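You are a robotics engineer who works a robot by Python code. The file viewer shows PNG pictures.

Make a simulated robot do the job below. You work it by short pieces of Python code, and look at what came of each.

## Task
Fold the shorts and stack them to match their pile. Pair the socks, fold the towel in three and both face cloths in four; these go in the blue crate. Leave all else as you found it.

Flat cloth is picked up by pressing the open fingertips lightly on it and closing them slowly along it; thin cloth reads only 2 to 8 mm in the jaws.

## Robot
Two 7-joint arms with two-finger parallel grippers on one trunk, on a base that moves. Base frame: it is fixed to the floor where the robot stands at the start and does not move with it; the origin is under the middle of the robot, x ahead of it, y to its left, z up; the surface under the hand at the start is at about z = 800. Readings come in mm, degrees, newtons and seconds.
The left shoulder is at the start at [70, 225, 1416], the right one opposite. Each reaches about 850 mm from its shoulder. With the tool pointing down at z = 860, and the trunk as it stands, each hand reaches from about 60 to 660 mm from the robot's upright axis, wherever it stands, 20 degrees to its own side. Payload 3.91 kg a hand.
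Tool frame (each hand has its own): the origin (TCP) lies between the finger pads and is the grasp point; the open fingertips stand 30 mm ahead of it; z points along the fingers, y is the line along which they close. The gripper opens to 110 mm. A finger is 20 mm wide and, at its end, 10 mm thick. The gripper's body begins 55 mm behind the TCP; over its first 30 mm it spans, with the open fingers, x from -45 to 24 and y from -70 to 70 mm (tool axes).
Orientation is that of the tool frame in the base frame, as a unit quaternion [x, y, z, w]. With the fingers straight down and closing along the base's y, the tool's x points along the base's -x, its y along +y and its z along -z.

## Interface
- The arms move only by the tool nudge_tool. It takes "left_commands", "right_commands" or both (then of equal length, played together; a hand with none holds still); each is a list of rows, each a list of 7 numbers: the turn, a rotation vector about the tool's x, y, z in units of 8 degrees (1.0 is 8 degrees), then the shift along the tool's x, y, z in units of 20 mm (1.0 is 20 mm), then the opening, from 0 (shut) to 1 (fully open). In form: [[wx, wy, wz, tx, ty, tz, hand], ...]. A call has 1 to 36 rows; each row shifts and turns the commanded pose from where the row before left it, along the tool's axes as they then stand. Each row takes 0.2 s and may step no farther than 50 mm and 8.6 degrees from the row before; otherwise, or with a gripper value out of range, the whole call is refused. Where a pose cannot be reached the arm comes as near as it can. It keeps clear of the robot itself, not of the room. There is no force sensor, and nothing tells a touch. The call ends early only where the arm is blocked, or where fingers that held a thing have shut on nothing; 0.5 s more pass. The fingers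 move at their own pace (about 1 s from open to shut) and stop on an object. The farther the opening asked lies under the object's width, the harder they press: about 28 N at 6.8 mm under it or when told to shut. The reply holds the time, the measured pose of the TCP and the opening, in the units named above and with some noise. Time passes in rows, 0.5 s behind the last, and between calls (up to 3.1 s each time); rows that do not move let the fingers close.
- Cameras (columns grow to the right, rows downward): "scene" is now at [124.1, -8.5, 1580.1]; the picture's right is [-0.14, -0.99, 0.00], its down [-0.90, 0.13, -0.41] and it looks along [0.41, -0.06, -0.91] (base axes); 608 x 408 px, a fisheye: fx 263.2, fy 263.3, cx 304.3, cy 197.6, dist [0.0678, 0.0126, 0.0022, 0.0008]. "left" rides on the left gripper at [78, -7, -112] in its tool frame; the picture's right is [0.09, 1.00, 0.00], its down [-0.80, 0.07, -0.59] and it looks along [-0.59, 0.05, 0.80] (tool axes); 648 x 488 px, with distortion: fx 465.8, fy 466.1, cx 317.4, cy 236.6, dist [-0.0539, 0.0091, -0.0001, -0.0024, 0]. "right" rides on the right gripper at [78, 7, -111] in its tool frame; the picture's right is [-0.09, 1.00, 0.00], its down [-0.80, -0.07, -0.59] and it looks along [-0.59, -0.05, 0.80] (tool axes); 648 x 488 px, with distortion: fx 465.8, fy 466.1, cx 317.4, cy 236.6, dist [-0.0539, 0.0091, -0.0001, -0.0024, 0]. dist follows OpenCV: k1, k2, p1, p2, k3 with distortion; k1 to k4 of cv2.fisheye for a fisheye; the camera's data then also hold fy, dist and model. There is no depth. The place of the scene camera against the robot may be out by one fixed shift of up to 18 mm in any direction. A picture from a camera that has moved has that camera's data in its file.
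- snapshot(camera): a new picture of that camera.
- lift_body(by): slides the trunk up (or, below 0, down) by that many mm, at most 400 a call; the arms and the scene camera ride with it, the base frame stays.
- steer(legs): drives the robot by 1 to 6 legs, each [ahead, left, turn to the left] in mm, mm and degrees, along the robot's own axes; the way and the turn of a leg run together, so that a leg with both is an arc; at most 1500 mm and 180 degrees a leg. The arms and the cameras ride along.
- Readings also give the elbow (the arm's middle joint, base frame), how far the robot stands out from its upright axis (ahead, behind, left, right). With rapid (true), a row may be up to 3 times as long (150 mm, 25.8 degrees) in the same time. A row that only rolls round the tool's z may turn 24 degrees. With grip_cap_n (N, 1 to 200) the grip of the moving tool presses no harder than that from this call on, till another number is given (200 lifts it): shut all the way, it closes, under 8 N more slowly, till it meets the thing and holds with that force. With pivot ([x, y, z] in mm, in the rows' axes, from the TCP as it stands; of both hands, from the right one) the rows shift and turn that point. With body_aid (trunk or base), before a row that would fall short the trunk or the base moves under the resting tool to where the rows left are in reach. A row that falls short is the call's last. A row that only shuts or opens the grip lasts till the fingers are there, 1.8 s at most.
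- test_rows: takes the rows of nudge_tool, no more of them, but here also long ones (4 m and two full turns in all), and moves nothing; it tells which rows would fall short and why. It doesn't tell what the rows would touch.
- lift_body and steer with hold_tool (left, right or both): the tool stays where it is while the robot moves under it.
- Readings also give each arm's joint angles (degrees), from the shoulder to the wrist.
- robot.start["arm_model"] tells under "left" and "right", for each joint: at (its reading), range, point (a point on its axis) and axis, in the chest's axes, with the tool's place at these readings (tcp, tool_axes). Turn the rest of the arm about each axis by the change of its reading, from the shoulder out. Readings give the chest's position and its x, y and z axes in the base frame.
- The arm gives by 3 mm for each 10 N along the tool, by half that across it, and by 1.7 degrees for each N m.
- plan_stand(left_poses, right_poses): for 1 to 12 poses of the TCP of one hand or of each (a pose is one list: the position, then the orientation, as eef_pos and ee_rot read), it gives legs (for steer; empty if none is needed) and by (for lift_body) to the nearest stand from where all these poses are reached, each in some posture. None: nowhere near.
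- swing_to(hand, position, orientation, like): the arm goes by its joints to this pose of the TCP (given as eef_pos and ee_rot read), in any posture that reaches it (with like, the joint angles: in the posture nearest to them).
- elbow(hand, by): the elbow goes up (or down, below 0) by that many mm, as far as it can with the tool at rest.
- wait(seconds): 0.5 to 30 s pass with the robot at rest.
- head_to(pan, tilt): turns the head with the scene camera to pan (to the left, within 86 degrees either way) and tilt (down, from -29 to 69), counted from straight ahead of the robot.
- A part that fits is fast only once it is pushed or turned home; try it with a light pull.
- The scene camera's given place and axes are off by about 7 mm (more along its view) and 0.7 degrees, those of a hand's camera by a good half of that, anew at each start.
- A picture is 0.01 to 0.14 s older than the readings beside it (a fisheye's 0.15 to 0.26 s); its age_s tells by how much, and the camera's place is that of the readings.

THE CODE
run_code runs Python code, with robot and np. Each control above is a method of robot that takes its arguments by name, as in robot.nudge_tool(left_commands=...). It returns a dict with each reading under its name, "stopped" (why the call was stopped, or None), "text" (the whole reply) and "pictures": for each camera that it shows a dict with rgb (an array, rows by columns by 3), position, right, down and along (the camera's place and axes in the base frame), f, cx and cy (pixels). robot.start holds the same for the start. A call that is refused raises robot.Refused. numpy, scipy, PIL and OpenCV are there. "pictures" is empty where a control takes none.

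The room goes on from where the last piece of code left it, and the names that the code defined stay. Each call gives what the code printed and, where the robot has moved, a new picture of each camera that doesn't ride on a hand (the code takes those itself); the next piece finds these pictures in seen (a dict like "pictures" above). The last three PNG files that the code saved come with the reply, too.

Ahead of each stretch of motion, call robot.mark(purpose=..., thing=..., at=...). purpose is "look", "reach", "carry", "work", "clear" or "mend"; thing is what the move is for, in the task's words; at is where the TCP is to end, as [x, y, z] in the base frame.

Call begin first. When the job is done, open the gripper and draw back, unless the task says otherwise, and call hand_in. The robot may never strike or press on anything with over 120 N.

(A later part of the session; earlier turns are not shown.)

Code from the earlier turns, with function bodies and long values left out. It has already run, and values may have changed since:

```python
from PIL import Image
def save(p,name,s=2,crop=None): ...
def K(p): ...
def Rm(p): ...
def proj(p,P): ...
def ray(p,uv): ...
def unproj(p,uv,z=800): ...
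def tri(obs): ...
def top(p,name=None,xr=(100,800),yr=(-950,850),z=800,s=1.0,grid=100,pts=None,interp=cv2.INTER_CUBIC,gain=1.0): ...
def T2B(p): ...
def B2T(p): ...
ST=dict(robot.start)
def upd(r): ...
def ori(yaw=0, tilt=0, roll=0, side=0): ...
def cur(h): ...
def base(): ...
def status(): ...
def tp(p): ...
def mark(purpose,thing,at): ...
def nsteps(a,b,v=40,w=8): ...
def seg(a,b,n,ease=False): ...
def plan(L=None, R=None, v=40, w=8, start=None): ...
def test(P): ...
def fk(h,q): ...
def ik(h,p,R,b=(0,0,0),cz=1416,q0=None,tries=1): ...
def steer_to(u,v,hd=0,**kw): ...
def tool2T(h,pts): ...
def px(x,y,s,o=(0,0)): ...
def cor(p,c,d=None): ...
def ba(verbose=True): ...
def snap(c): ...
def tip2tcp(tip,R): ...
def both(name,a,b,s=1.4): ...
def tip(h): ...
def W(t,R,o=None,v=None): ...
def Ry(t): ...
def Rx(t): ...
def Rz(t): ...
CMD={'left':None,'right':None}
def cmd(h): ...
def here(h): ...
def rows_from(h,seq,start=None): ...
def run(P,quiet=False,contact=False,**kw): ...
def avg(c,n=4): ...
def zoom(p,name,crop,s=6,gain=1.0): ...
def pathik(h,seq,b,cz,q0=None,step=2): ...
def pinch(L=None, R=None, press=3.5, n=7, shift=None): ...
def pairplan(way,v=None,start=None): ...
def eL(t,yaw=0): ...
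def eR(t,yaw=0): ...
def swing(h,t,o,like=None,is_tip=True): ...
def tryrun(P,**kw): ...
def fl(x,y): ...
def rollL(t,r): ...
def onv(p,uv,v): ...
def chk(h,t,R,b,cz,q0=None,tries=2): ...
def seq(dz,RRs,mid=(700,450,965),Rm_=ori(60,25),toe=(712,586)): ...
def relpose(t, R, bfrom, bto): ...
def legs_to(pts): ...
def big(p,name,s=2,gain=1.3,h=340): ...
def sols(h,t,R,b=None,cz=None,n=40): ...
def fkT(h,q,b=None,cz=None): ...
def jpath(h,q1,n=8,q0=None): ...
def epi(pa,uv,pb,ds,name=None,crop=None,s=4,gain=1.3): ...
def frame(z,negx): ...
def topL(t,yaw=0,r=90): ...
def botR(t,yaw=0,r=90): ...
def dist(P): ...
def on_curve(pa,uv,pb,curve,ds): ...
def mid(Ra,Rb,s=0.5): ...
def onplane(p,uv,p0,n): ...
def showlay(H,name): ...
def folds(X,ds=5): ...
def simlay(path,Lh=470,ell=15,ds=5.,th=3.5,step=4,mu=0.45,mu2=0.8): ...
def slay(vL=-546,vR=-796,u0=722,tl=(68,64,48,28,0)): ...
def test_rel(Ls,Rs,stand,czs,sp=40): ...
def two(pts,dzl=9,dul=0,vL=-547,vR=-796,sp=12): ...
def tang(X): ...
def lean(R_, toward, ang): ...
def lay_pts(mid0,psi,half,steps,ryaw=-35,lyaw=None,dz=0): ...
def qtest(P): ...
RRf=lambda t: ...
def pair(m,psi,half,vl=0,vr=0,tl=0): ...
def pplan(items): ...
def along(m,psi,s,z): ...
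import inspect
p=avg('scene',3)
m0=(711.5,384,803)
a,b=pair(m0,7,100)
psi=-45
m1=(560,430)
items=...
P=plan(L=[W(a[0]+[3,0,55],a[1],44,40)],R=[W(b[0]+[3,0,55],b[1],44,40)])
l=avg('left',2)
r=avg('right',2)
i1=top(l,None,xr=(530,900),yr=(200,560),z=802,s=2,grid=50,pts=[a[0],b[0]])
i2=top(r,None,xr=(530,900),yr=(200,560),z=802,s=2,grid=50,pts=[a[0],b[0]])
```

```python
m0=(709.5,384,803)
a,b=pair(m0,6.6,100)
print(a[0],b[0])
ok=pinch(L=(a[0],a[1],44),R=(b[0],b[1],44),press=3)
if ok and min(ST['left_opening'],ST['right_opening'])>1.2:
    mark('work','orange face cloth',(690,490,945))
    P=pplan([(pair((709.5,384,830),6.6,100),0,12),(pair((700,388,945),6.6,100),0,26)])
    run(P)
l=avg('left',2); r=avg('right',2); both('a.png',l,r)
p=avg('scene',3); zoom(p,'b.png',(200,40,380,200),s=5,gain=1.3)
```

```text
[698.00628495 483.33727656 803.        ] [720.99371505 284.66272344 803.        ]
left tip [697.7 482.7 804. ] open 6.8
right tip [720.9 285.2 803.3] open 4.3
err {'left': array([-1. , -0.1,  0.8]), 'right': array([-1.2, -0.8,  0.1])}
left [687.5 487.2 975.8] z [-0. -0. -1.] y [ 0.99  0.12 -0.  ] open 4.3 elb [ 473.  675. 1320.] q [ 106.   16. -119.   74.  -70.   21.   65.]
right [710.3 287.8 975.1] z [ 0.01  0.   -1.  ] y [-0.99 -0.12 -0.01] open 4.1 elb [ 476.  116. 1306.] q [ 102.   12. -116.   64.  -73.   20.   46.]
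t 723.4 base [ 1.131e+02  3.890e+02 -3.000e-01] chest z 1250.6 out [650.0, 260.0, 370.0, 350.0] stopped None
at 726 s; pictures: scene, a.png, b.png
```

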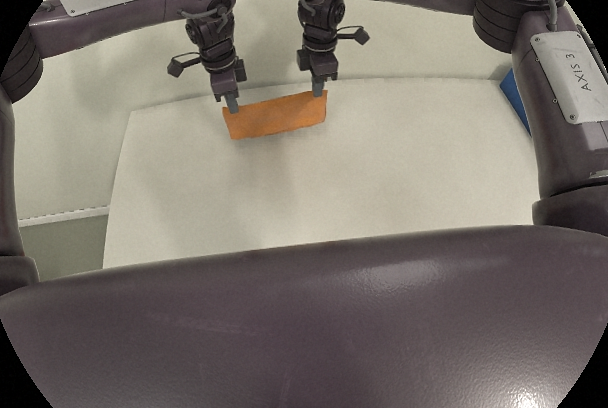

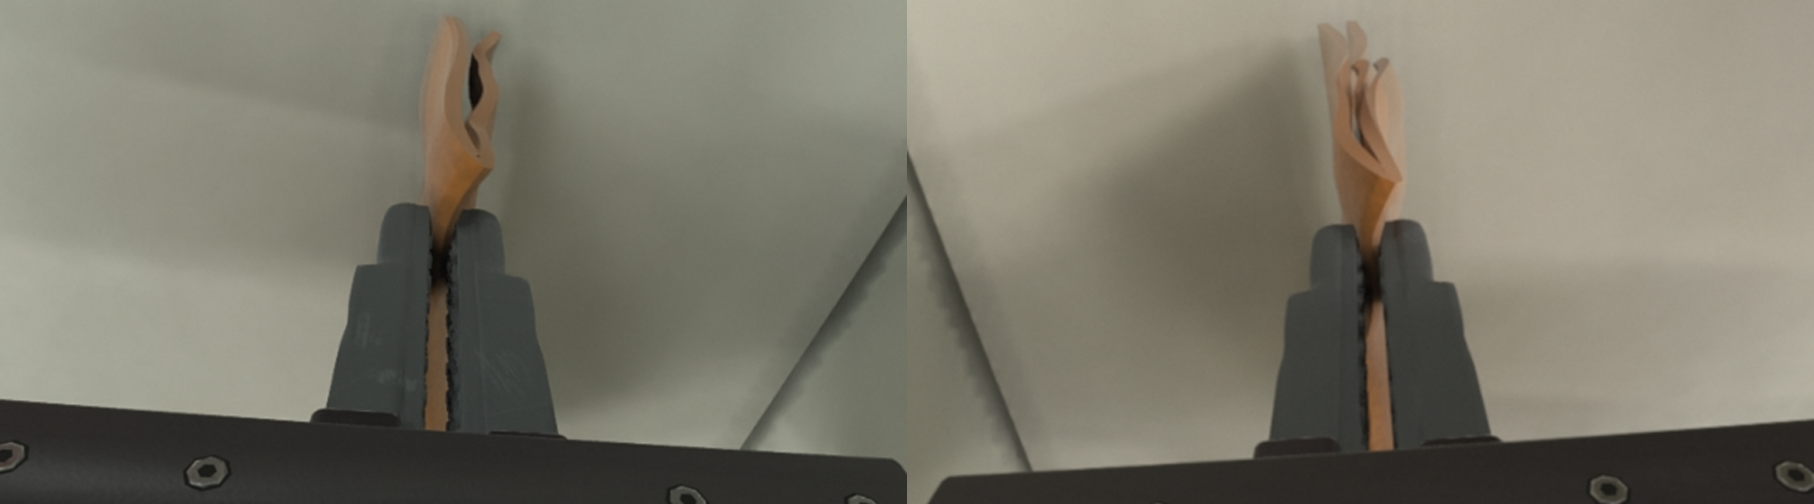

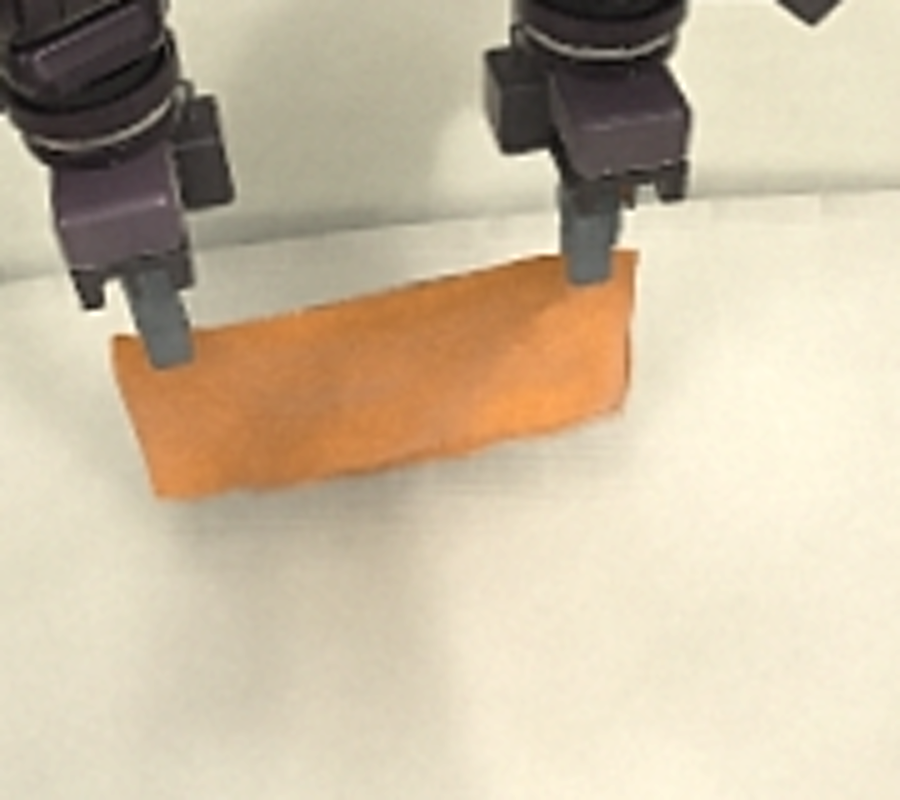

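```python
tl_,tr_=tip('left'),tip('right'); print(tl_,tr_)
nrm=np.array([np.cos(np.radians(6.6)),np.sin(np.radians(6.6)),0])
for xy in [(157,495),(622,412),(390,465),(112,337),(636,251),(380,287)]:
    print(xy,onplane(p,px(*xy,5,(200,40)),tl_-4*nrm,nrm).round(0))
for nm,q,xy in [('L near',l,(452,18)),('L far',l,(495,33)),('L fold',l,(490,165)),('R far',r,(1323-907,25)),('R near',r,(1353-907,22)),('R fold',r,(1398-907,182))]:
    uv=px(*xy,1.4); rr=ray(q,uv)[0]; o=np.array(q['position'])
    n2=np.array([-nrm[1],nrm[0],0]); t0=(tl_+26*n2) if nm[0]=='L' else (tr_-27*n2)
    print(nm,onplane(q,uv,t0,n2).round(0))
```

```text
[687.50942096 487.14437981 945.80006005] [710.4801884  287.84175545 945.10047976]
(157, 495) [680. 516. 845.]
(622, 412) [709. 263. 832.]
(390, 465) [694. 393. 826.]
(112, 337) [681. 509. 964.]
(636, 251) [709. 264. 952.]
(380, 287) [695. 386. 958.]
L near [686. 513. 824.]
L far [701. 515. 842.]
L fold [692. 514. 961.]
R far [726. 262. 803.]
R near [714. 261. 802.]
R fold [705. 260. 964.]
at 726 s; pictures: none, as the robot has not moved
```

```python
psi=-45; m1=(560,430)
items=[(pair((630,410,945),-19,100),0,32),(pair((*along(m1,psi,-5,935),),psi,100),0,30),
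 (pair(along(m1,psi,13,919),psi,100),0,12),(pair(along(m1,psi,46,901),psi,100),0,14),(pair(along(m1,psi,85,862),psi,100),0,16),(pair(along(m1,psi,120,812),psi,100),0,16)]
P=pplan(items); print(len(P['left']),dist(P))
mark('work','orange face cloth',items[-1][0][0][0])
tryrun(P)
l=avg('left',2); r=avg('right',2); both('a.png',l,r)
p=avg('scene',3); top(p,'b.png',xr=(400,800),yr=(180,600),z=804,s=2,grid=50,gain=1.2)
```

```text
23 [197. 195. 196. 200. 197. 195. 195. 197. 200. 200. 200. 200. 200. 200. 200. 200. 200. 200. 200. 200. 200. 200. 200.]
TEST {'left': 23, 'right': 23} every row is in reach
err {'left': array([ 1. , -2.1,  1.2]), 'right': array([-1.4, -0.6,  0.4])}
left [716.5 413.7 843.2] z [ 0. -0. -1.] y [ 0.71 -0.71  0.  ] open 4.3 elb [ 481.  561. 1218.] q [  86.   -7. -126.   40.  -62.   23.    9.]
right [572.8 273.8 842.4] z [ 0.  0. -1.] y [-0.71  0.71 -0.  ] open 4.1 elb [ 463.   48. 1249.] q [  92.   26. -120.   95.  -61.   -1.  114.]
t 731.1 base [ 1.131e+02  3.890e+02 -3.000e-01] chest z 1249.5 out [670.0, 260.0, 280.0, 420.0] stopped None
at 731 s; pictures: scene, a.png, b.png
```

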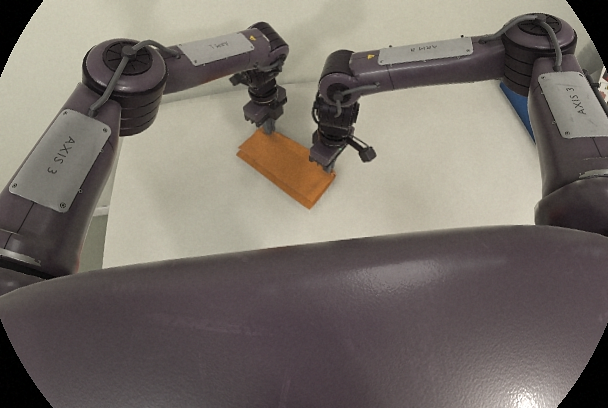

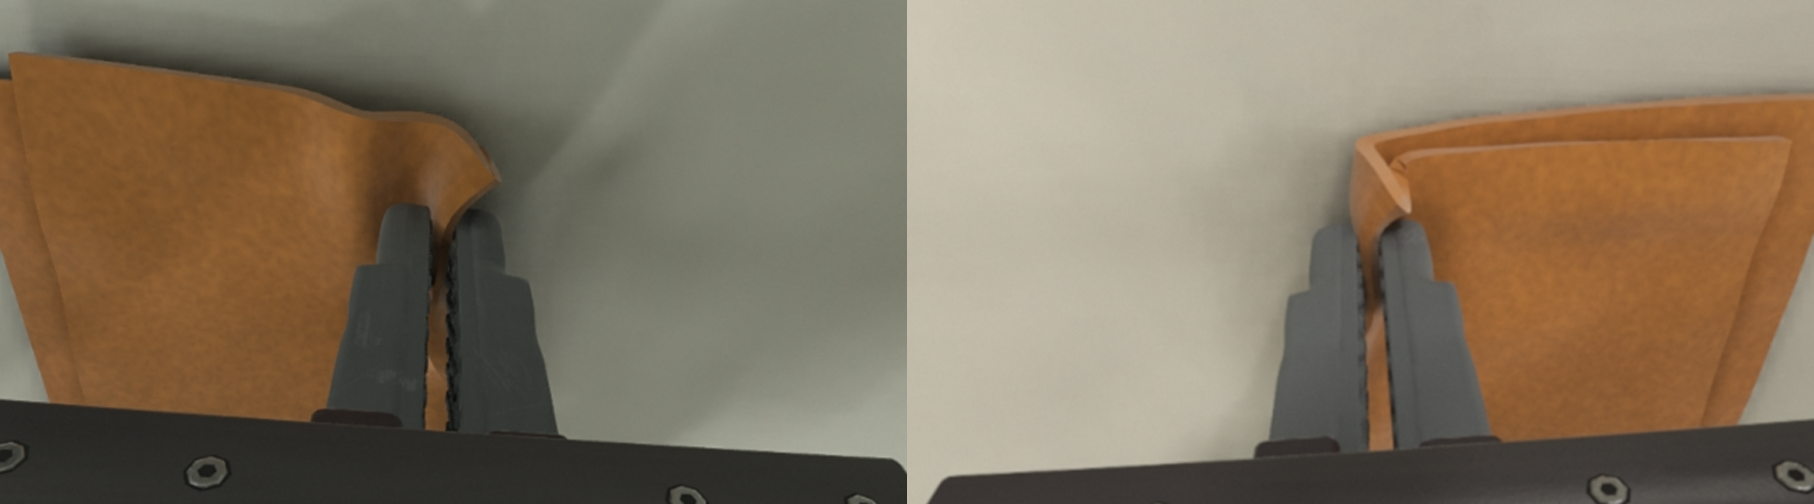

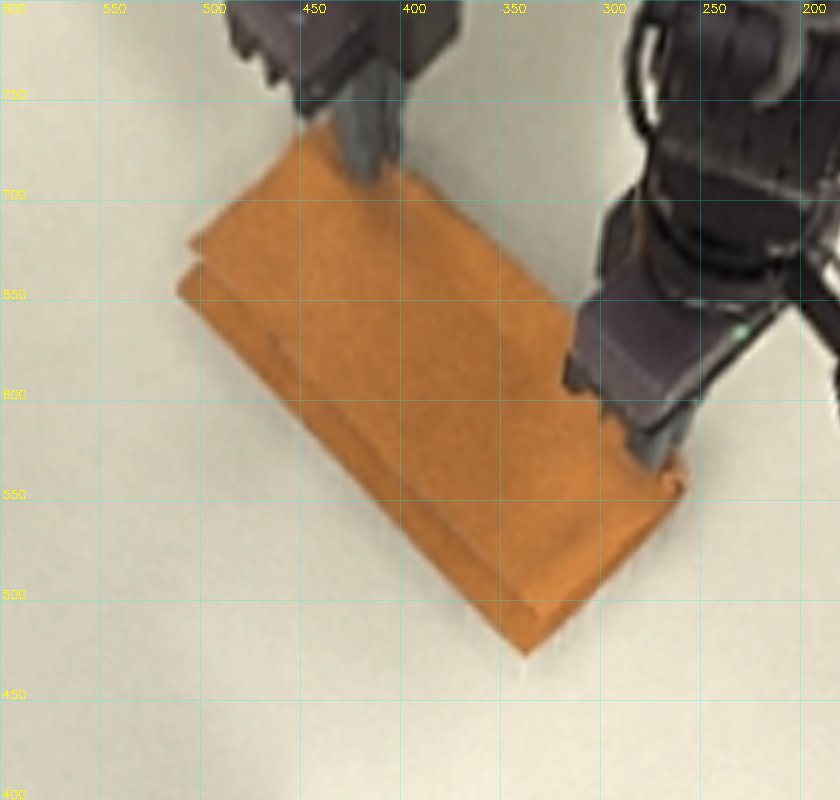

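```python
m2=(620,377)
items=[(pair(along(m1,psi,120,812),psi,100),30,-3),(pair(along(m1,psi,148,815),psi,100),30,12),(pair(along(m1,psi,150,860),psi,100),40,24),
 (pair((645,350,885),0,78,4,12),56,40),(pair((*m2,868),45,43,8,24),56,40)]
P=pplan(items); print(len(P['left']),dist(P)); print(qtest(P))
items2=items+[(pair((*m2,806),45,43,8,24),56,30),(pair((*m2,950),45,43,8,24),0,40),(pair((560,377,1050),22,43,8,24),0,40)]
P2=pplan(items2); P2={h:P2[h][1::2] for h in P2}; print(len(P2['left']),qtest(P2))
```

```text
20 [200. 200. 200. 200. 200. 200. 200. 200. 186. 174. 164. 158. 155. 156. 140. 125. 112. 100.  91.  86.]
every row is in reach
15 every row is in reach
at 731 s; pictures: scene
```

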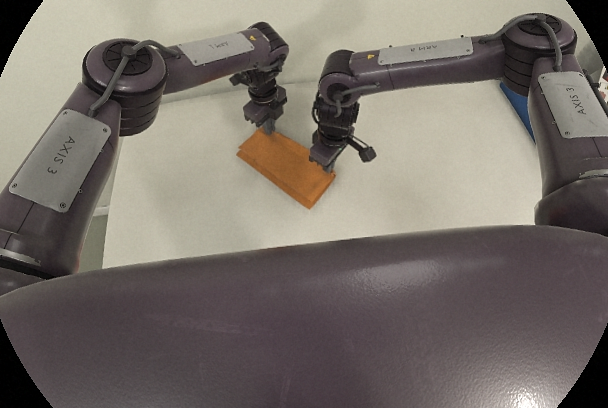

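```python
mark('clear','orange face cloth',items[2][0][0][0])
Pa={h:P[h][:8] for h in P}; Pb={h:P[h][8:] for h in P}
run(Pa,quiet=True,contact=True)
mark('reach','orange face cloth',(590,407,806))
run(Pb)
l=avg('left',2); r=avg('right',2); both('a.png',l,r)
a,b=pair((*m2,806),45,43,8,24)
p=avg('scene',3)
ims=[top(q,None,xr=(440,780),yr=(200,540),z=806,s=2,grid=50,pts=[a[0],b[0]]) for q in (l,r,p)]
Image.fromarray(np.hstack(ims)).save('b.png')
```

```text
err {'left': array([-0.7,  1.3, -0.4]), 'right': array([ 1.8,  1.8, -0.8])}
left [585.9 411.7 897.3] z [ 0.1  -0.1  -0.99] y [ 0.71  0.71 -0.  ] open 56.3 elb [ 471.  705. 1215.] q [ 84.  22. -98.  94. -72. -10. 117.]
right [660.8 339.8 894.6] z [-0.29  0.28 -0.91] y [-0.71 -0.71  0.  ] open 55.8 elb [ 483.  137. 1275.] q [  98.    8. -132.   62.  -48.   48.   18.]
t 737.0 base [ 1.131e+02  3.890e+02 -3.000e-01] chest z 1249.3 out [660.0, 260.0, 380.0, 330.0] stopped None
at 737 s; pictures: scene, a.png
```

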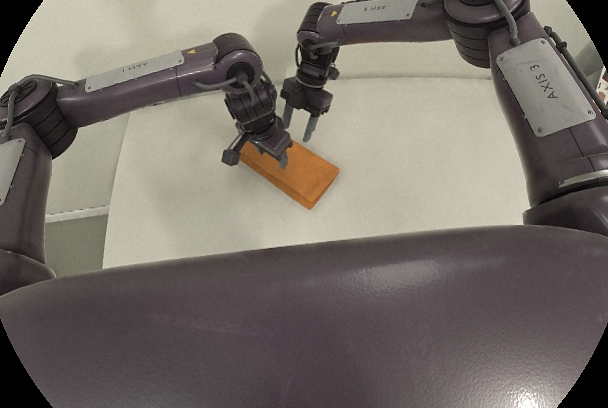

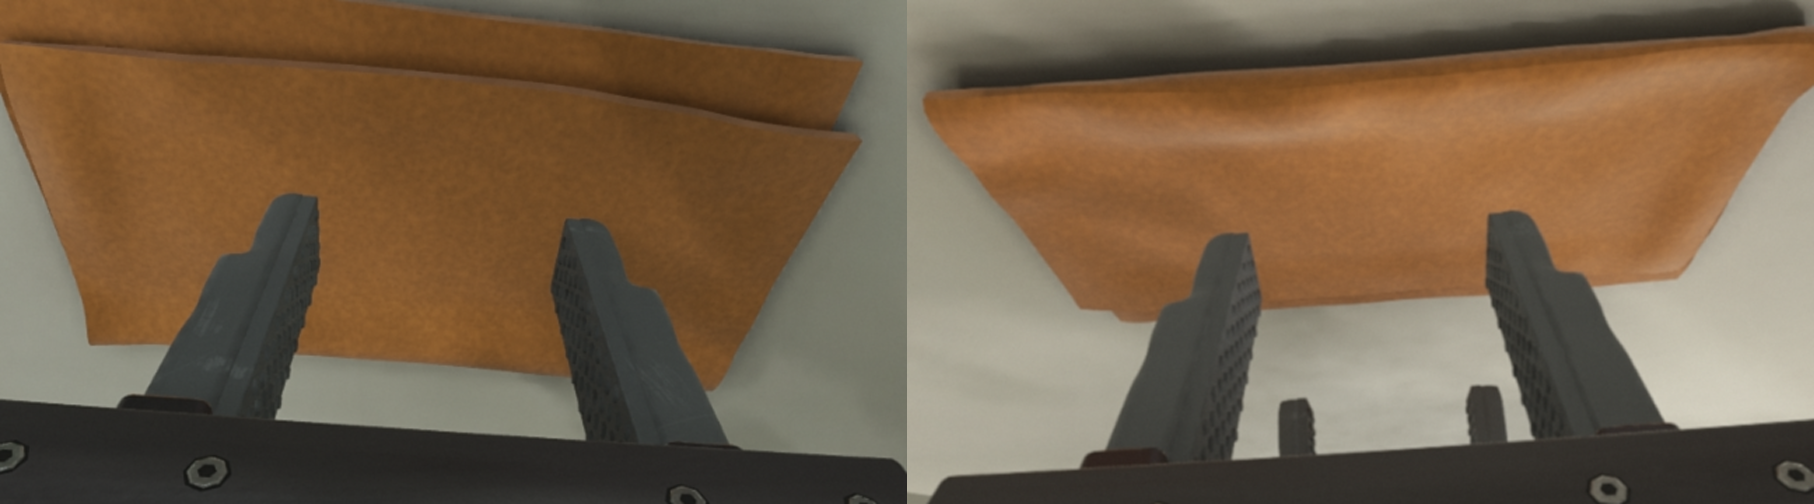

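View b.png

```text
The path b.png is not an absolute path, it should start with `/`. Maybe you meant /b.png?
```

```python
Image.fromarray(np.hstack(ims)).save('c.png')
dd=np.array([.7071,-.7071]); nn=np.array([.7071,.7071])
def nd(q): return np.array([q[:2]@nn,q[:2]@dd,q[2]]).round(1)
for nm,xl,xr_ in [('top +n',(861,140),(1080-907,307)),('top -n',(2,44),(1692-907,262)),('bot +n',(862,61),(1120-907,321)),('fold +n',(718,385),(926-907,95)),('fold -n',(89,345),(1814-907,30))]:
    q=tri([(l,px(*xl,1.4)),(r,px(*xr_,1.4))]); print(nm,q, nd(np.array(q[0] if isinstance(q,tuple) else q)))
```

```text
top +n (array([672.26533936, 506.02423819, 809.63082548]), [array([-1.9, -0.8]), array([-1.2,  0.8])]) [833.2 117.5 809.6]
top -n (array([486.87337049, 325.81523739, 807.51008096]), [array([-6.2,  1.4]), array([-4. , -1.4])]) [574.7 113.9 807.5]
bot +n (array([650.90599551, 515.1840125 , 804.40416313]), [array([-1.5, -0.5]), array([-0.8,  0.5])]) [824.5  96.  804.4]
fold +n (array([749.13203713, 422.99992822, 810.9703586 ]), [array([-3.6, -2.1]), array([-5.6,  2.9])]) [828.8 230.6 811. ]
fold -n (array([568.62618758, 247.91337147, 814.46537472]), [array([ 8.2, -3.3]), array([12.4,  3.5])]) [577.4 226.8 814.5]
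at 737 s; pictures: none, as the robot has not moved
```

```python
m2=704.5*nn+172.5*dd
a,b=pair((*m2,806),45,38,8,24)
ta=a[0]+[0,0,1.2]; tb=b[0]+[0,0,3.6]
print(ta,tb)
ok=pinch(L=(ta,a[1],56),R=(tb,b[1],56),press=4,n=8)
if ok and min(ST['left_opening'],ST['right_opening'])>5:
    mark('work','orange face cloth',(585,407,960))
    P=pplan([(pair((*m2,835),45,38,8,24),0,12),(pair((m2[0]-5,m2[1],965),45,38,8,24),0,26)])
    run(P)
l=avg('left',2); r=avg('right',2); both('a.png',l,r)
p=avg('scene',3); zoom(p,'b.png',(210,60,370,220),s=5,gain=1.3)
```

```text
[593.25664231 403.04725769 807.2       ] [646.99675769 349.30714231 809.6       ]
left tip [594.6 402.4 807.6] open 9.2
right tip [648.2 349.9 809.3] open 10.4
err {'left': array([-0.2,  0.2, -0.1]), 'right': array([-0.6, -0.1,  1.7])}
left [585.1 406.2 994.6] z [ 0.09 -0.1  -0.99] y [ 0.71  0.7  -0.  ] open 8.8 elb [ 467.  701. 1313.] q [ 104.   21. -105.  101.  -71.    6.  126.]
right [650.  340.6 994.1] z [-0.29  0.29 -0.91] y [-0.71 -0.71  0.  ] open 9.7 elb [ 470.  110. 1329.] q [ 108.   13. -124.   71.  -59.   49.   17.]
t 746.0 base [ 1.131e+02  3.890e+02 -3.000e-01] chest z 1249.8 out [650.0, 260.0, 380.0, 360.0] stopped None
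at 749 s; pictures: scene, a.png, b.png
```

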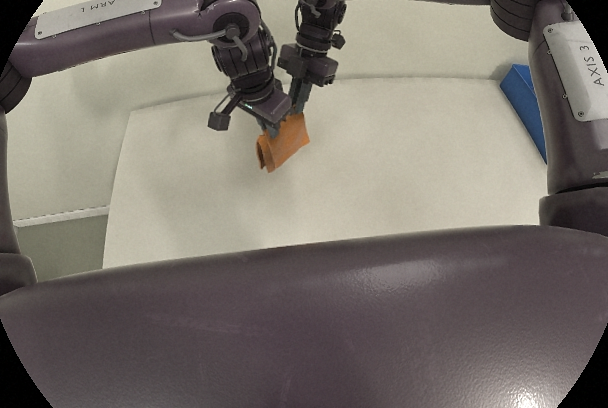

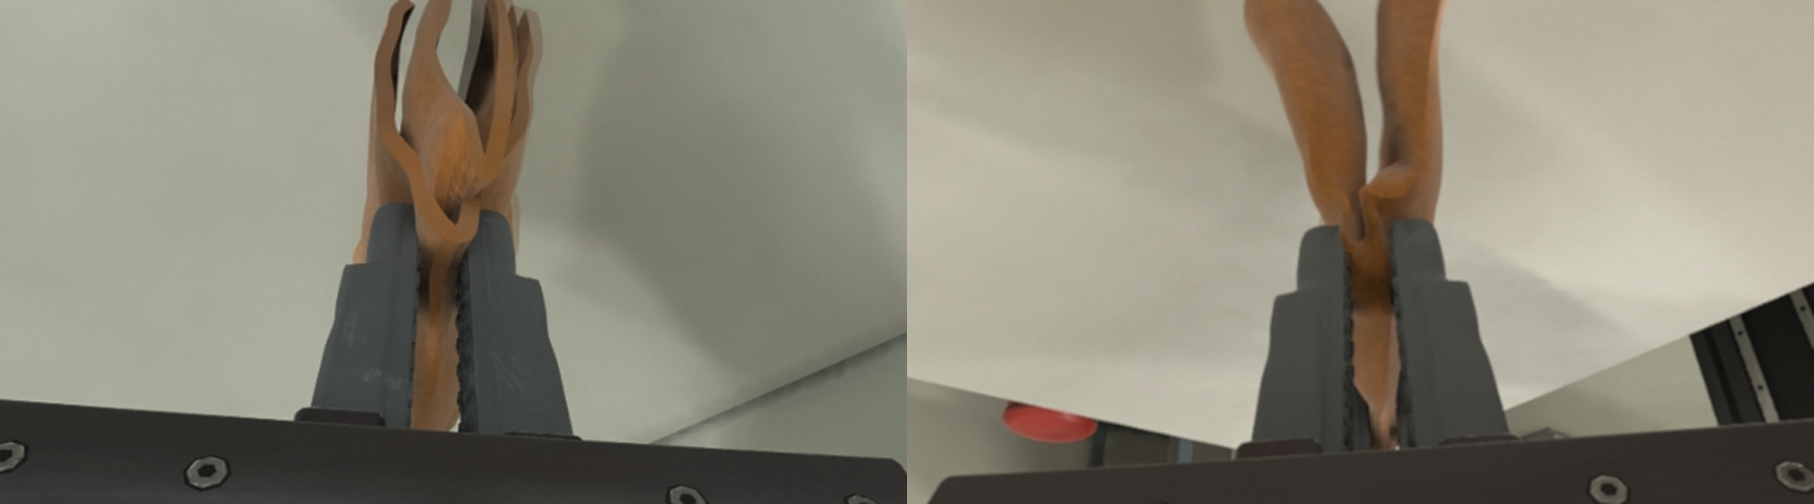

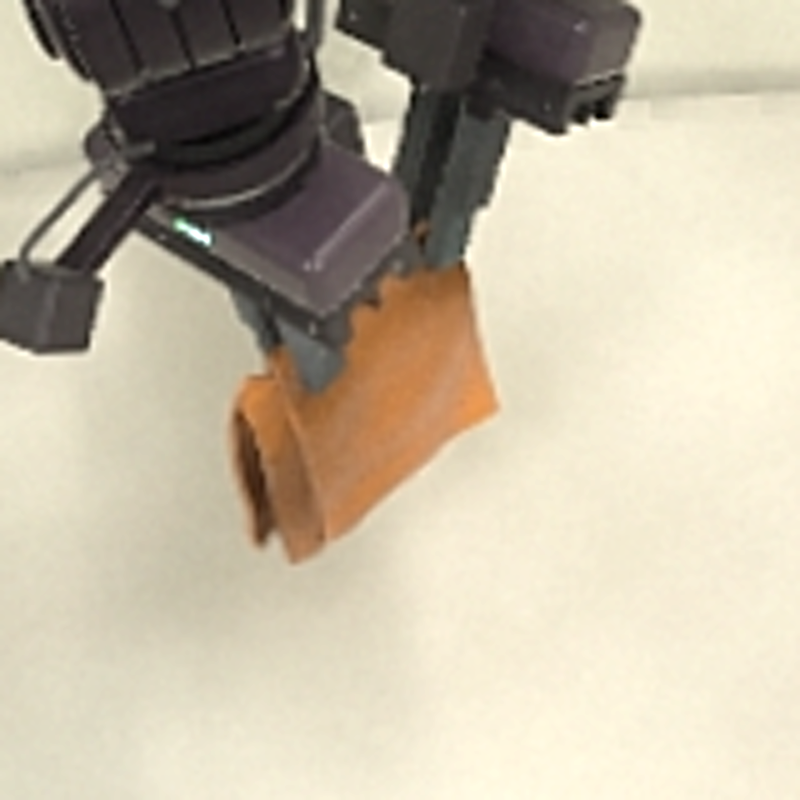

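```python
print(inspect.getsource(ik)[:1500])
bnow=base()
def crate_items(vc,u0=735,half=38,vl=8,vr=24,zt=817):
    return [(pair((u0,vc,1050),0,half,vl,vr),0,40),(pair((u0,vc,zt+130),0,half,vl,vr),0,25),(pair((u0-13,vc,zt+116),0,half,vl,vr),0,12),(pair((u0-46,vc,zt+98),0,half,vl,vr),0,14),
      (pair((u0-85,vc,zt+60),0,half,vl,vr),0,16),(pair((u0-118,vc,zt+17),0,half,vl,vr),0,16),(pair((u0-142,vc,zt+23),0,half,vl,vr),36,16),(pair((u0-142,vc,1000),0,half,vl,vr),36,40)]
for CS_ in [(118,-425,-22),(125,-460,-15),(135,-470,-25)]:
    its=[]
    for (a_,b_),o,sp in crate_items(-590):
        its.append(((relpose(*a_,CS_,bnow),relpose(*b_,CS_,bnow)),0,48))
    P=pplan(its); P={h:P[h][1::2] for h in P}
    print(CS_,its[0][0][0][0].round(),its[0][0][1][0].round(),len(P['left']),qtest(P))
```

```text
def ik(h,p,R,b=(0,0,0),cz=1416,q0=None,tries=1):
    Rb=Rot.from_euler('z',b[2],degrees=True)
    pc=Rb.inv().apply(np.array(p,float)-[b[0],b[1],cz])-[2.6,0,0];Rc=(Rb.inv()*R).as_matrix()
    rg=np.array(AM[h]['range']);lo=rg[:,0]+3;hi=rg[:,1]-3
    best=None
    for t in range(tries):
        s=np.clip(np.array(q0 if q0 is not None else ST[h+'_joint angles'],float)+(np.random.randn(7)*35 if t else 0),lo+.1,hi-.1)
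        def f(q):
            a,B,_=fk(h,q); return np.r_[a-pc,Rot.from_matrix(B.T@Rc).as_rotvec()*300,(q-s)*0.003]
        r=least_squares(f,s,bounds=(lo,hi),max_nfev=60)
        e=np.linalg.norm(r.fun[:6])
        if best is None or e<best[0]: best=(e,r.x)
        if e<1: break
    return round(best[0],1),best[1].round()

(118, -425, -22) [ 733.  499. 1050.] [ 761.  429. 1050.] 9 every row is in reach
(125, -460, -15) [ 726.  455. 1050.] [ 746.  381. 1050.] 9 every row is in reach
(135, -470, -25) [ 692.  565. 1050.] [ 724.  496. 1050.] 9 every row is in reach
at 749 s; pictures: scene
```

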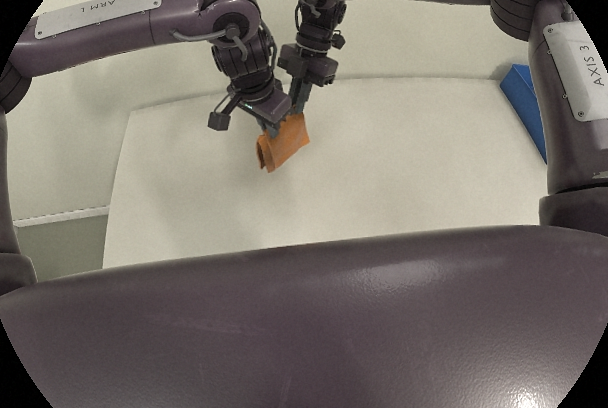

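```python
CS=(118,-425,-22)
a_,b_=pair((715,-590,1000),0,38,8,24)
mark('carry','orange face cloth',(715,-552,1060))
P=pplan([((relpose(*a_,CS,bnow),relpose(*b_,CS,bnow)),0,36)])
if tryrun(P,quiet=True):
    upd(robot.lift_body(by=62))
    r=upd(robot.steer(legs=legs_to([(113,-180,0),CS]))); CMD['left']=CMD['right']=None
    status(); print(tip('left'),tip('right'))
l=avg('left',2); r=avg('right',2); both('a.png',l,r)
p=avg('scene',3); top(p,'b.png',xr=(480,940),yr=(-880,-440),z=820,s=2,grid=50,gain=1.3)
```

```text
TEST {'left': 5, 'right': 5} every row is in reach
left [ 718.5 -548.4 1091.5] z [ 0.01 -0.14 -0.99] y [1.   0.01 0.  ] open 8.6 elb [ 557. -263. 1398.] q [ 109.   21. -115.   74.  -69.   24.   76.]
right [ 720.5 -639.8 1089.1] z [ 0.    0.41 -0.91] y [-1.   -0.01 -0.01] open 9.4 elb [ 396. -723. 1361.] q [ 102.   -7. -129.   34.  -57.   61.   35.]
t 757.6 base [ 122.7 -430.1  -21.4] chest z 1310.8 out [720.0, 260.0, 400.0, 290.0] stopped None
[ 718.7186294  -552.54972287 1061.79483042] [ 720.5651475  -627.5408935  1061.71837002]
at 759 s; pictures: scene, a.png, b.png
```

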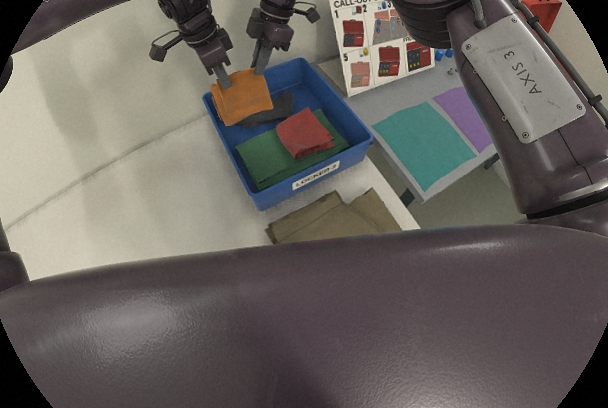

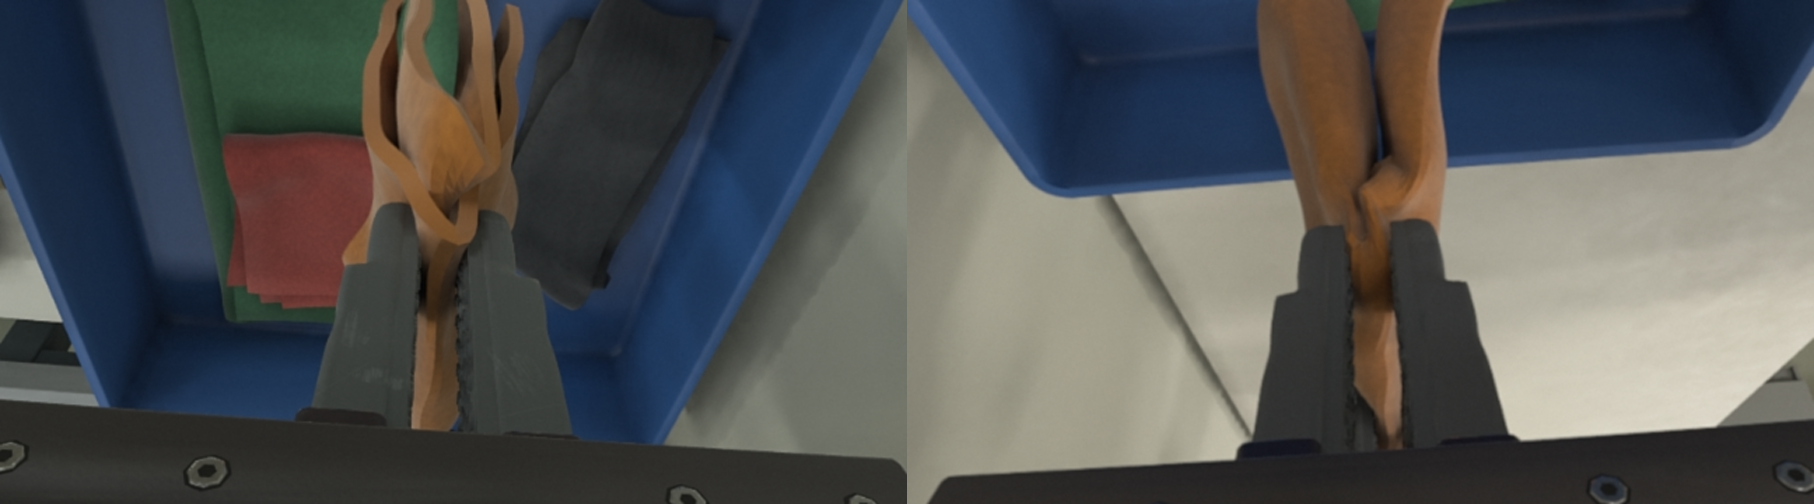

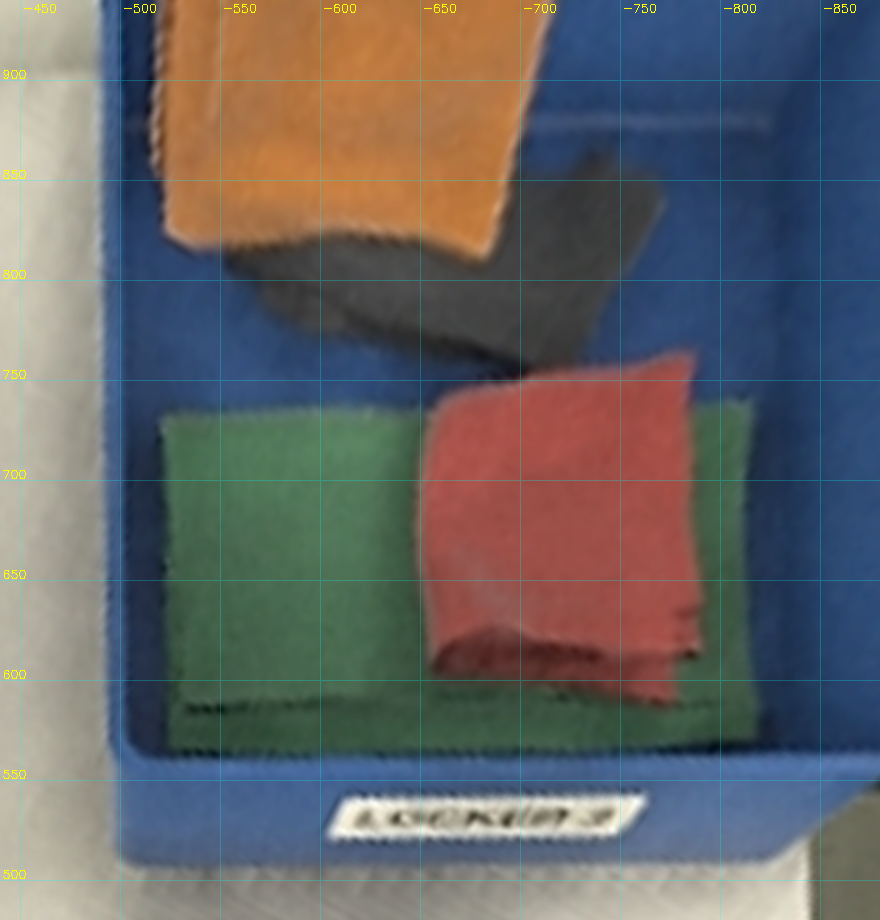

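```python
for xy in [(1070,195),(1250,183),(1500,163),(1745,146),(1075,186),(1500,152),(1745,135)]:
    print('rim',xy,unproj(r,px(xy[0]-907,xy[1],1.4),907).round(0))
for xy in [(1090,60),(1690,14),(1400,32)]:
    print('floor/towel',xy,unproj(r,px(xy[0]-907,xy[1],1.4),806).round(0))
for xy,z in [((223,136),832),((300,132),838),((360,138),835),((228,285),820),((226,320),812),((172,10),812),((460,30),815)]:
    print('L',xy,unproj(l,px(*xy,1.4),z).round(0))
nrm=np.array([1.,0,0]); t0=(tip('left')+tip('right'))/2
zoom(p,'c.png',(190,50,300,140),s=8,gain=1.3)
for uv in [(218,121),(226,125),(273,108),(264,70),(211,87)]:
    print(uv,onplane(p,np.array(uv,float),t0-8*nrm,nrm).round(0))
```

```text
rim (1070, 195) [[ 884. -492.  907.]]
rim (1250, 183) [[ 784. -491.  907.]]
rim (1500, 163) [[ 648. -493.  907.]]
rim (1745, 146) [[ 515. -494.  907.]]
rim (1075, 186) [[ 879. -499.  907.]]
rim (1500, 152) [[ 649. -501.  907.]]
rim (1745, 135) [[ 519. -502.  907.]]
floor/towel (1090, 60) [[ 886. -504.  806.]]
floor/towel (1690, 14) [[ 518. -504.  806.]]
floor/towel (1400, 32) [[ 694. -505.  806.]]
L (223, 136) [[ 596. -658.  832.]]
L (300, 132) [[ 643. -648.  838.]]
L (360, 138) [[ 678. -650.  835.]]
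L (228, 285) [[ 579. -788.  820.]]
L (226, 320) [[ 570. -833.  812.]]
L (172, 10) [[ 571. -595.  812.]]
L (460, 30) [[ 730. -589.  815.]]
(218, 121) [ 712. -503.  968.]
(226, 125) [ 712. -517.  943.]
(273, 108) [ 712. -649.  932.]
(264, 70) [ 712. -641. 1064.]
(211, 87) [ 712. -516. 1075.]
at 759 s; pictures: c.png
```

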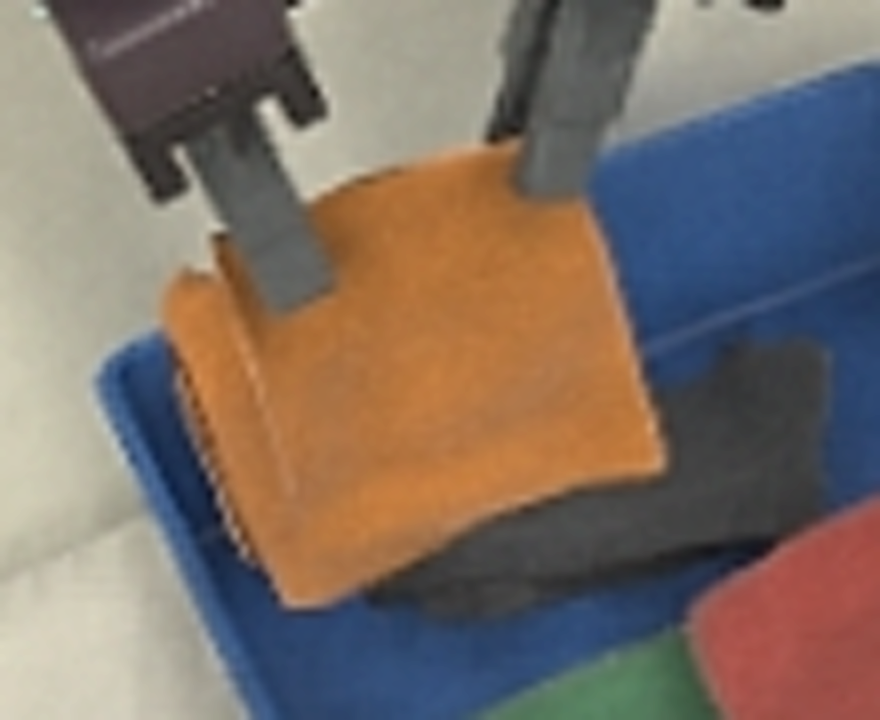

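```python
vc=-588
pp=lambda u,z: pair((u,vc,z),0,38,8,24)
items=[(pp(727,950),0,28),(pp(714,934),0,12),(pp(684,915),0,14),(pp(650,877),0,14),(pp(617,836),0,14)]
P=pplan(items)
mark('carry','orange face cloth',(617,-550,836))
tryrun(P)
l=avg('left',2); r=avg('right',2); both('a.png',l,r)
p=avg('scene',3); zoom(p,'b.png',(190,50,380,220),s=5,gain=1.3)
```

```text
TEST {'left': 18, 'right': 18} every row is in reach
err {'left': array([ 0.3,  0.2, -0. ]), 'right': array([-0.4,  1. ,  1.2])}
left [ 617.3 -545.6  865.7] z [ 0.   -0.14 -0.99] y [1. 0. 0.] open 8.6 elb [ 569. -266. 1281.] q [  86.   21. -120.   83.  -50.    0.   84.]
right [ 616.6 -637.2  864.6] z [ 0.01  0.41 -0.91] y [-1.    0.   -0.01] open 9.5 elb [ 361. -812. 1254.] q [  80.   11. -118.   59.  -46.   26.   34.]
t 762.9 base [ 122.7 -429.9  -21.4] chest z 1311.7 out [620.0, 260.0, 400.0, 350.0] stopped None
at 763 s; pictures: scene, a.png, b.png
```

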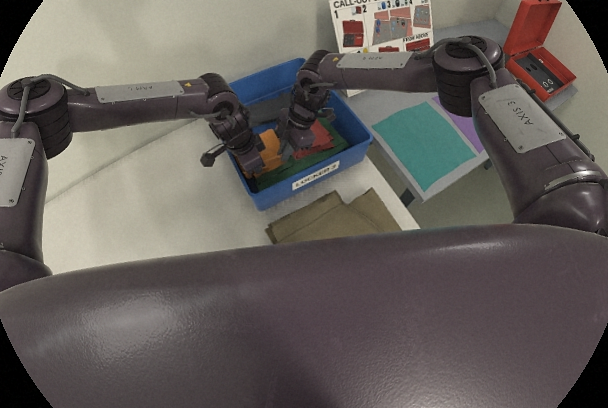

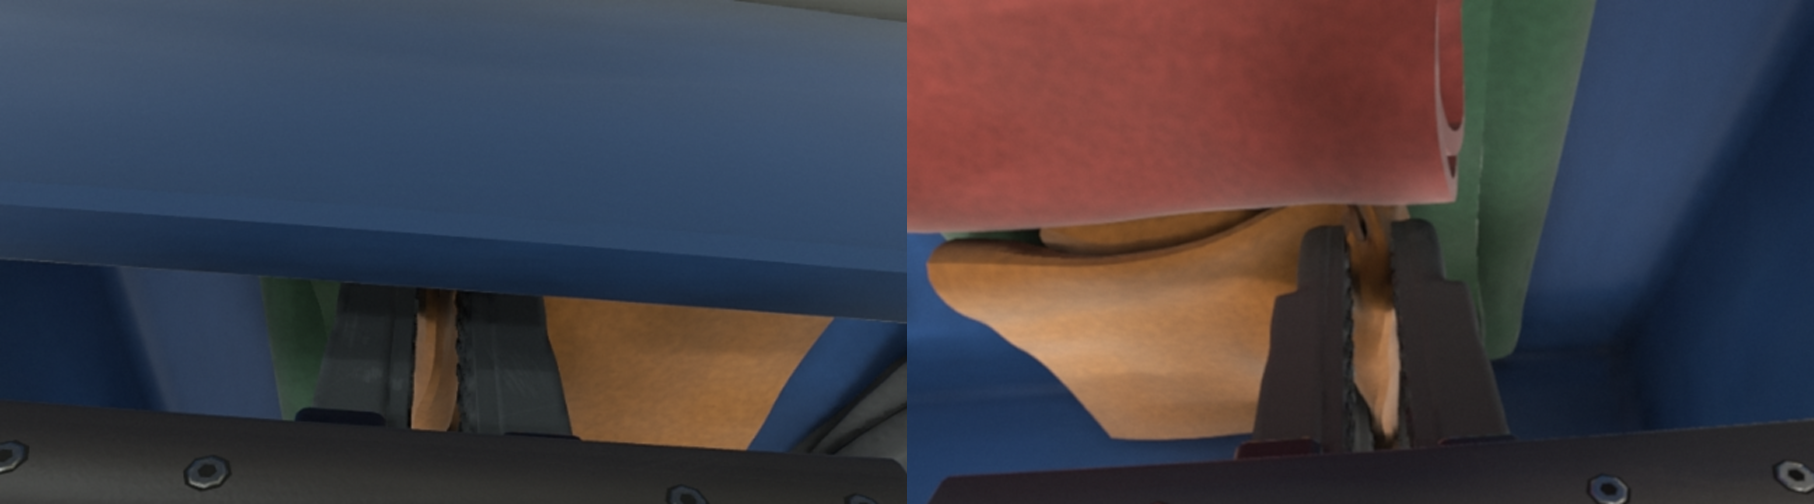

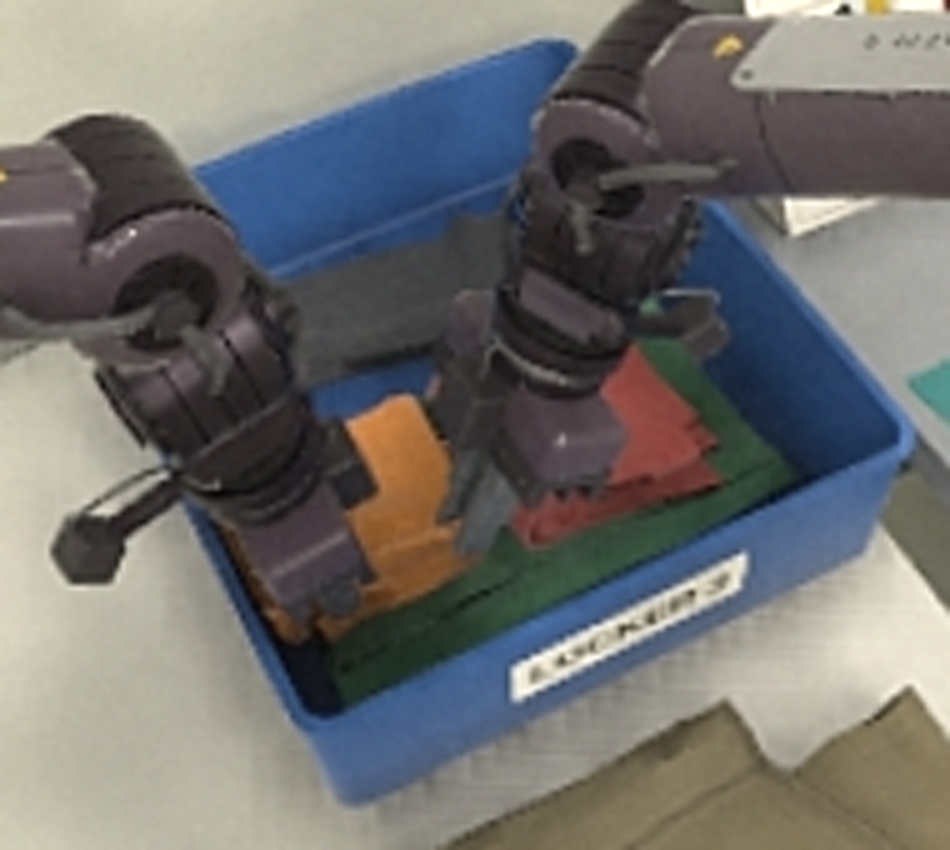

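```python
for xy,z in [((1042,238),822),((930,262),830),((930,262),835),((1112,436),826),((1030,352),832)]:
    print(xy,z,unproj(r,px(xy[0]-907,xy[1],1.4),z).round(0))
for xy,z in [((833,318),828),((748,450),828)]:
    print('L',xy,unproj(l,px(*xy,1.4),z).round(0))
big(r,'a.png',s=2,gain=1.2,h=488)
print(tri([(r,px(930-907,262,1.4)),(p,px(412,395,5,(190,50)))]))
```

```text
(1042, 238) 822 [[ 702. -624.  822.]]
(930, 262) 830 [[ 728. -628.  830.]]
(930, 262) 835 [[ 723. -634.  835.]]
(1112, 436) 826 [[ 736. -491.  826.]]
(1030, 352) 832 [[ 725. -581.  832.]]
L (833, 318) [[ 731. -571.  828.]]
L (748, 450) [[ 733. -636.  828.]]
(array([ 718.22412329, -640.22894992,  840.59970425]), [array([-4.1,  1.9]), array([0.1, 0.4])])
at 763 s; pictures: a.png
```

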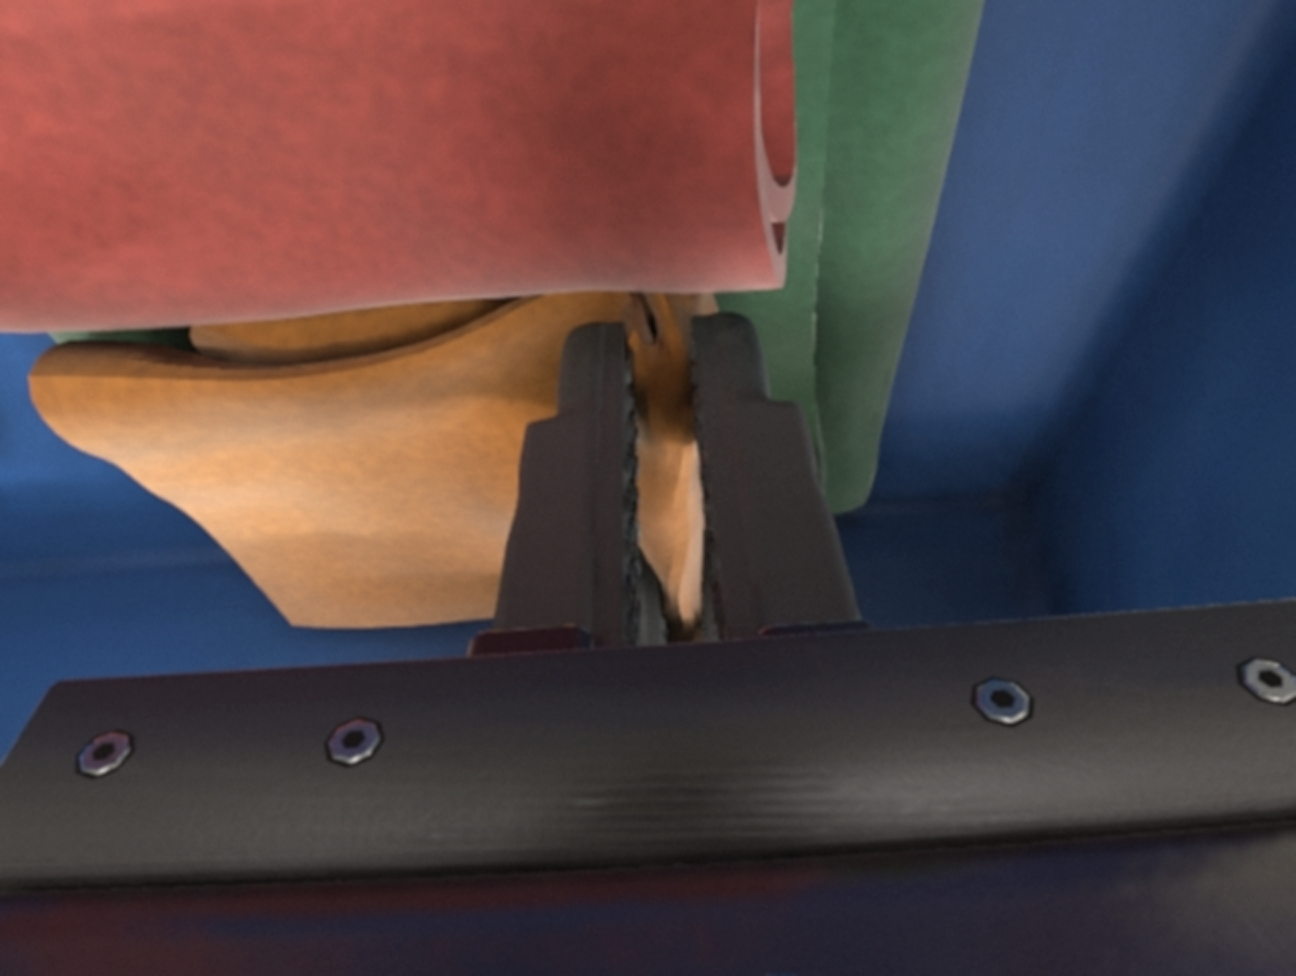

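```python
P=pplan([(pp(603,839),0,5)])
mark('carry','orange face cloth',(603,-550,839))
run(P,quiet=True)
l=avg('left',2); r=avg('right',2); both('a.png',l,r)
p=avg('scene',3); zoom(p,'b.png',(190,50,380,220),s=5,gain=1.3)
print(tip('left'),tip('right'))
```

```text
[ 602.41662772 -549.87009644  839.19915684] [ 602.92241469 -624.87616407  838.89813763]
at 764 s; pictures: scene, a.png, b.png
```

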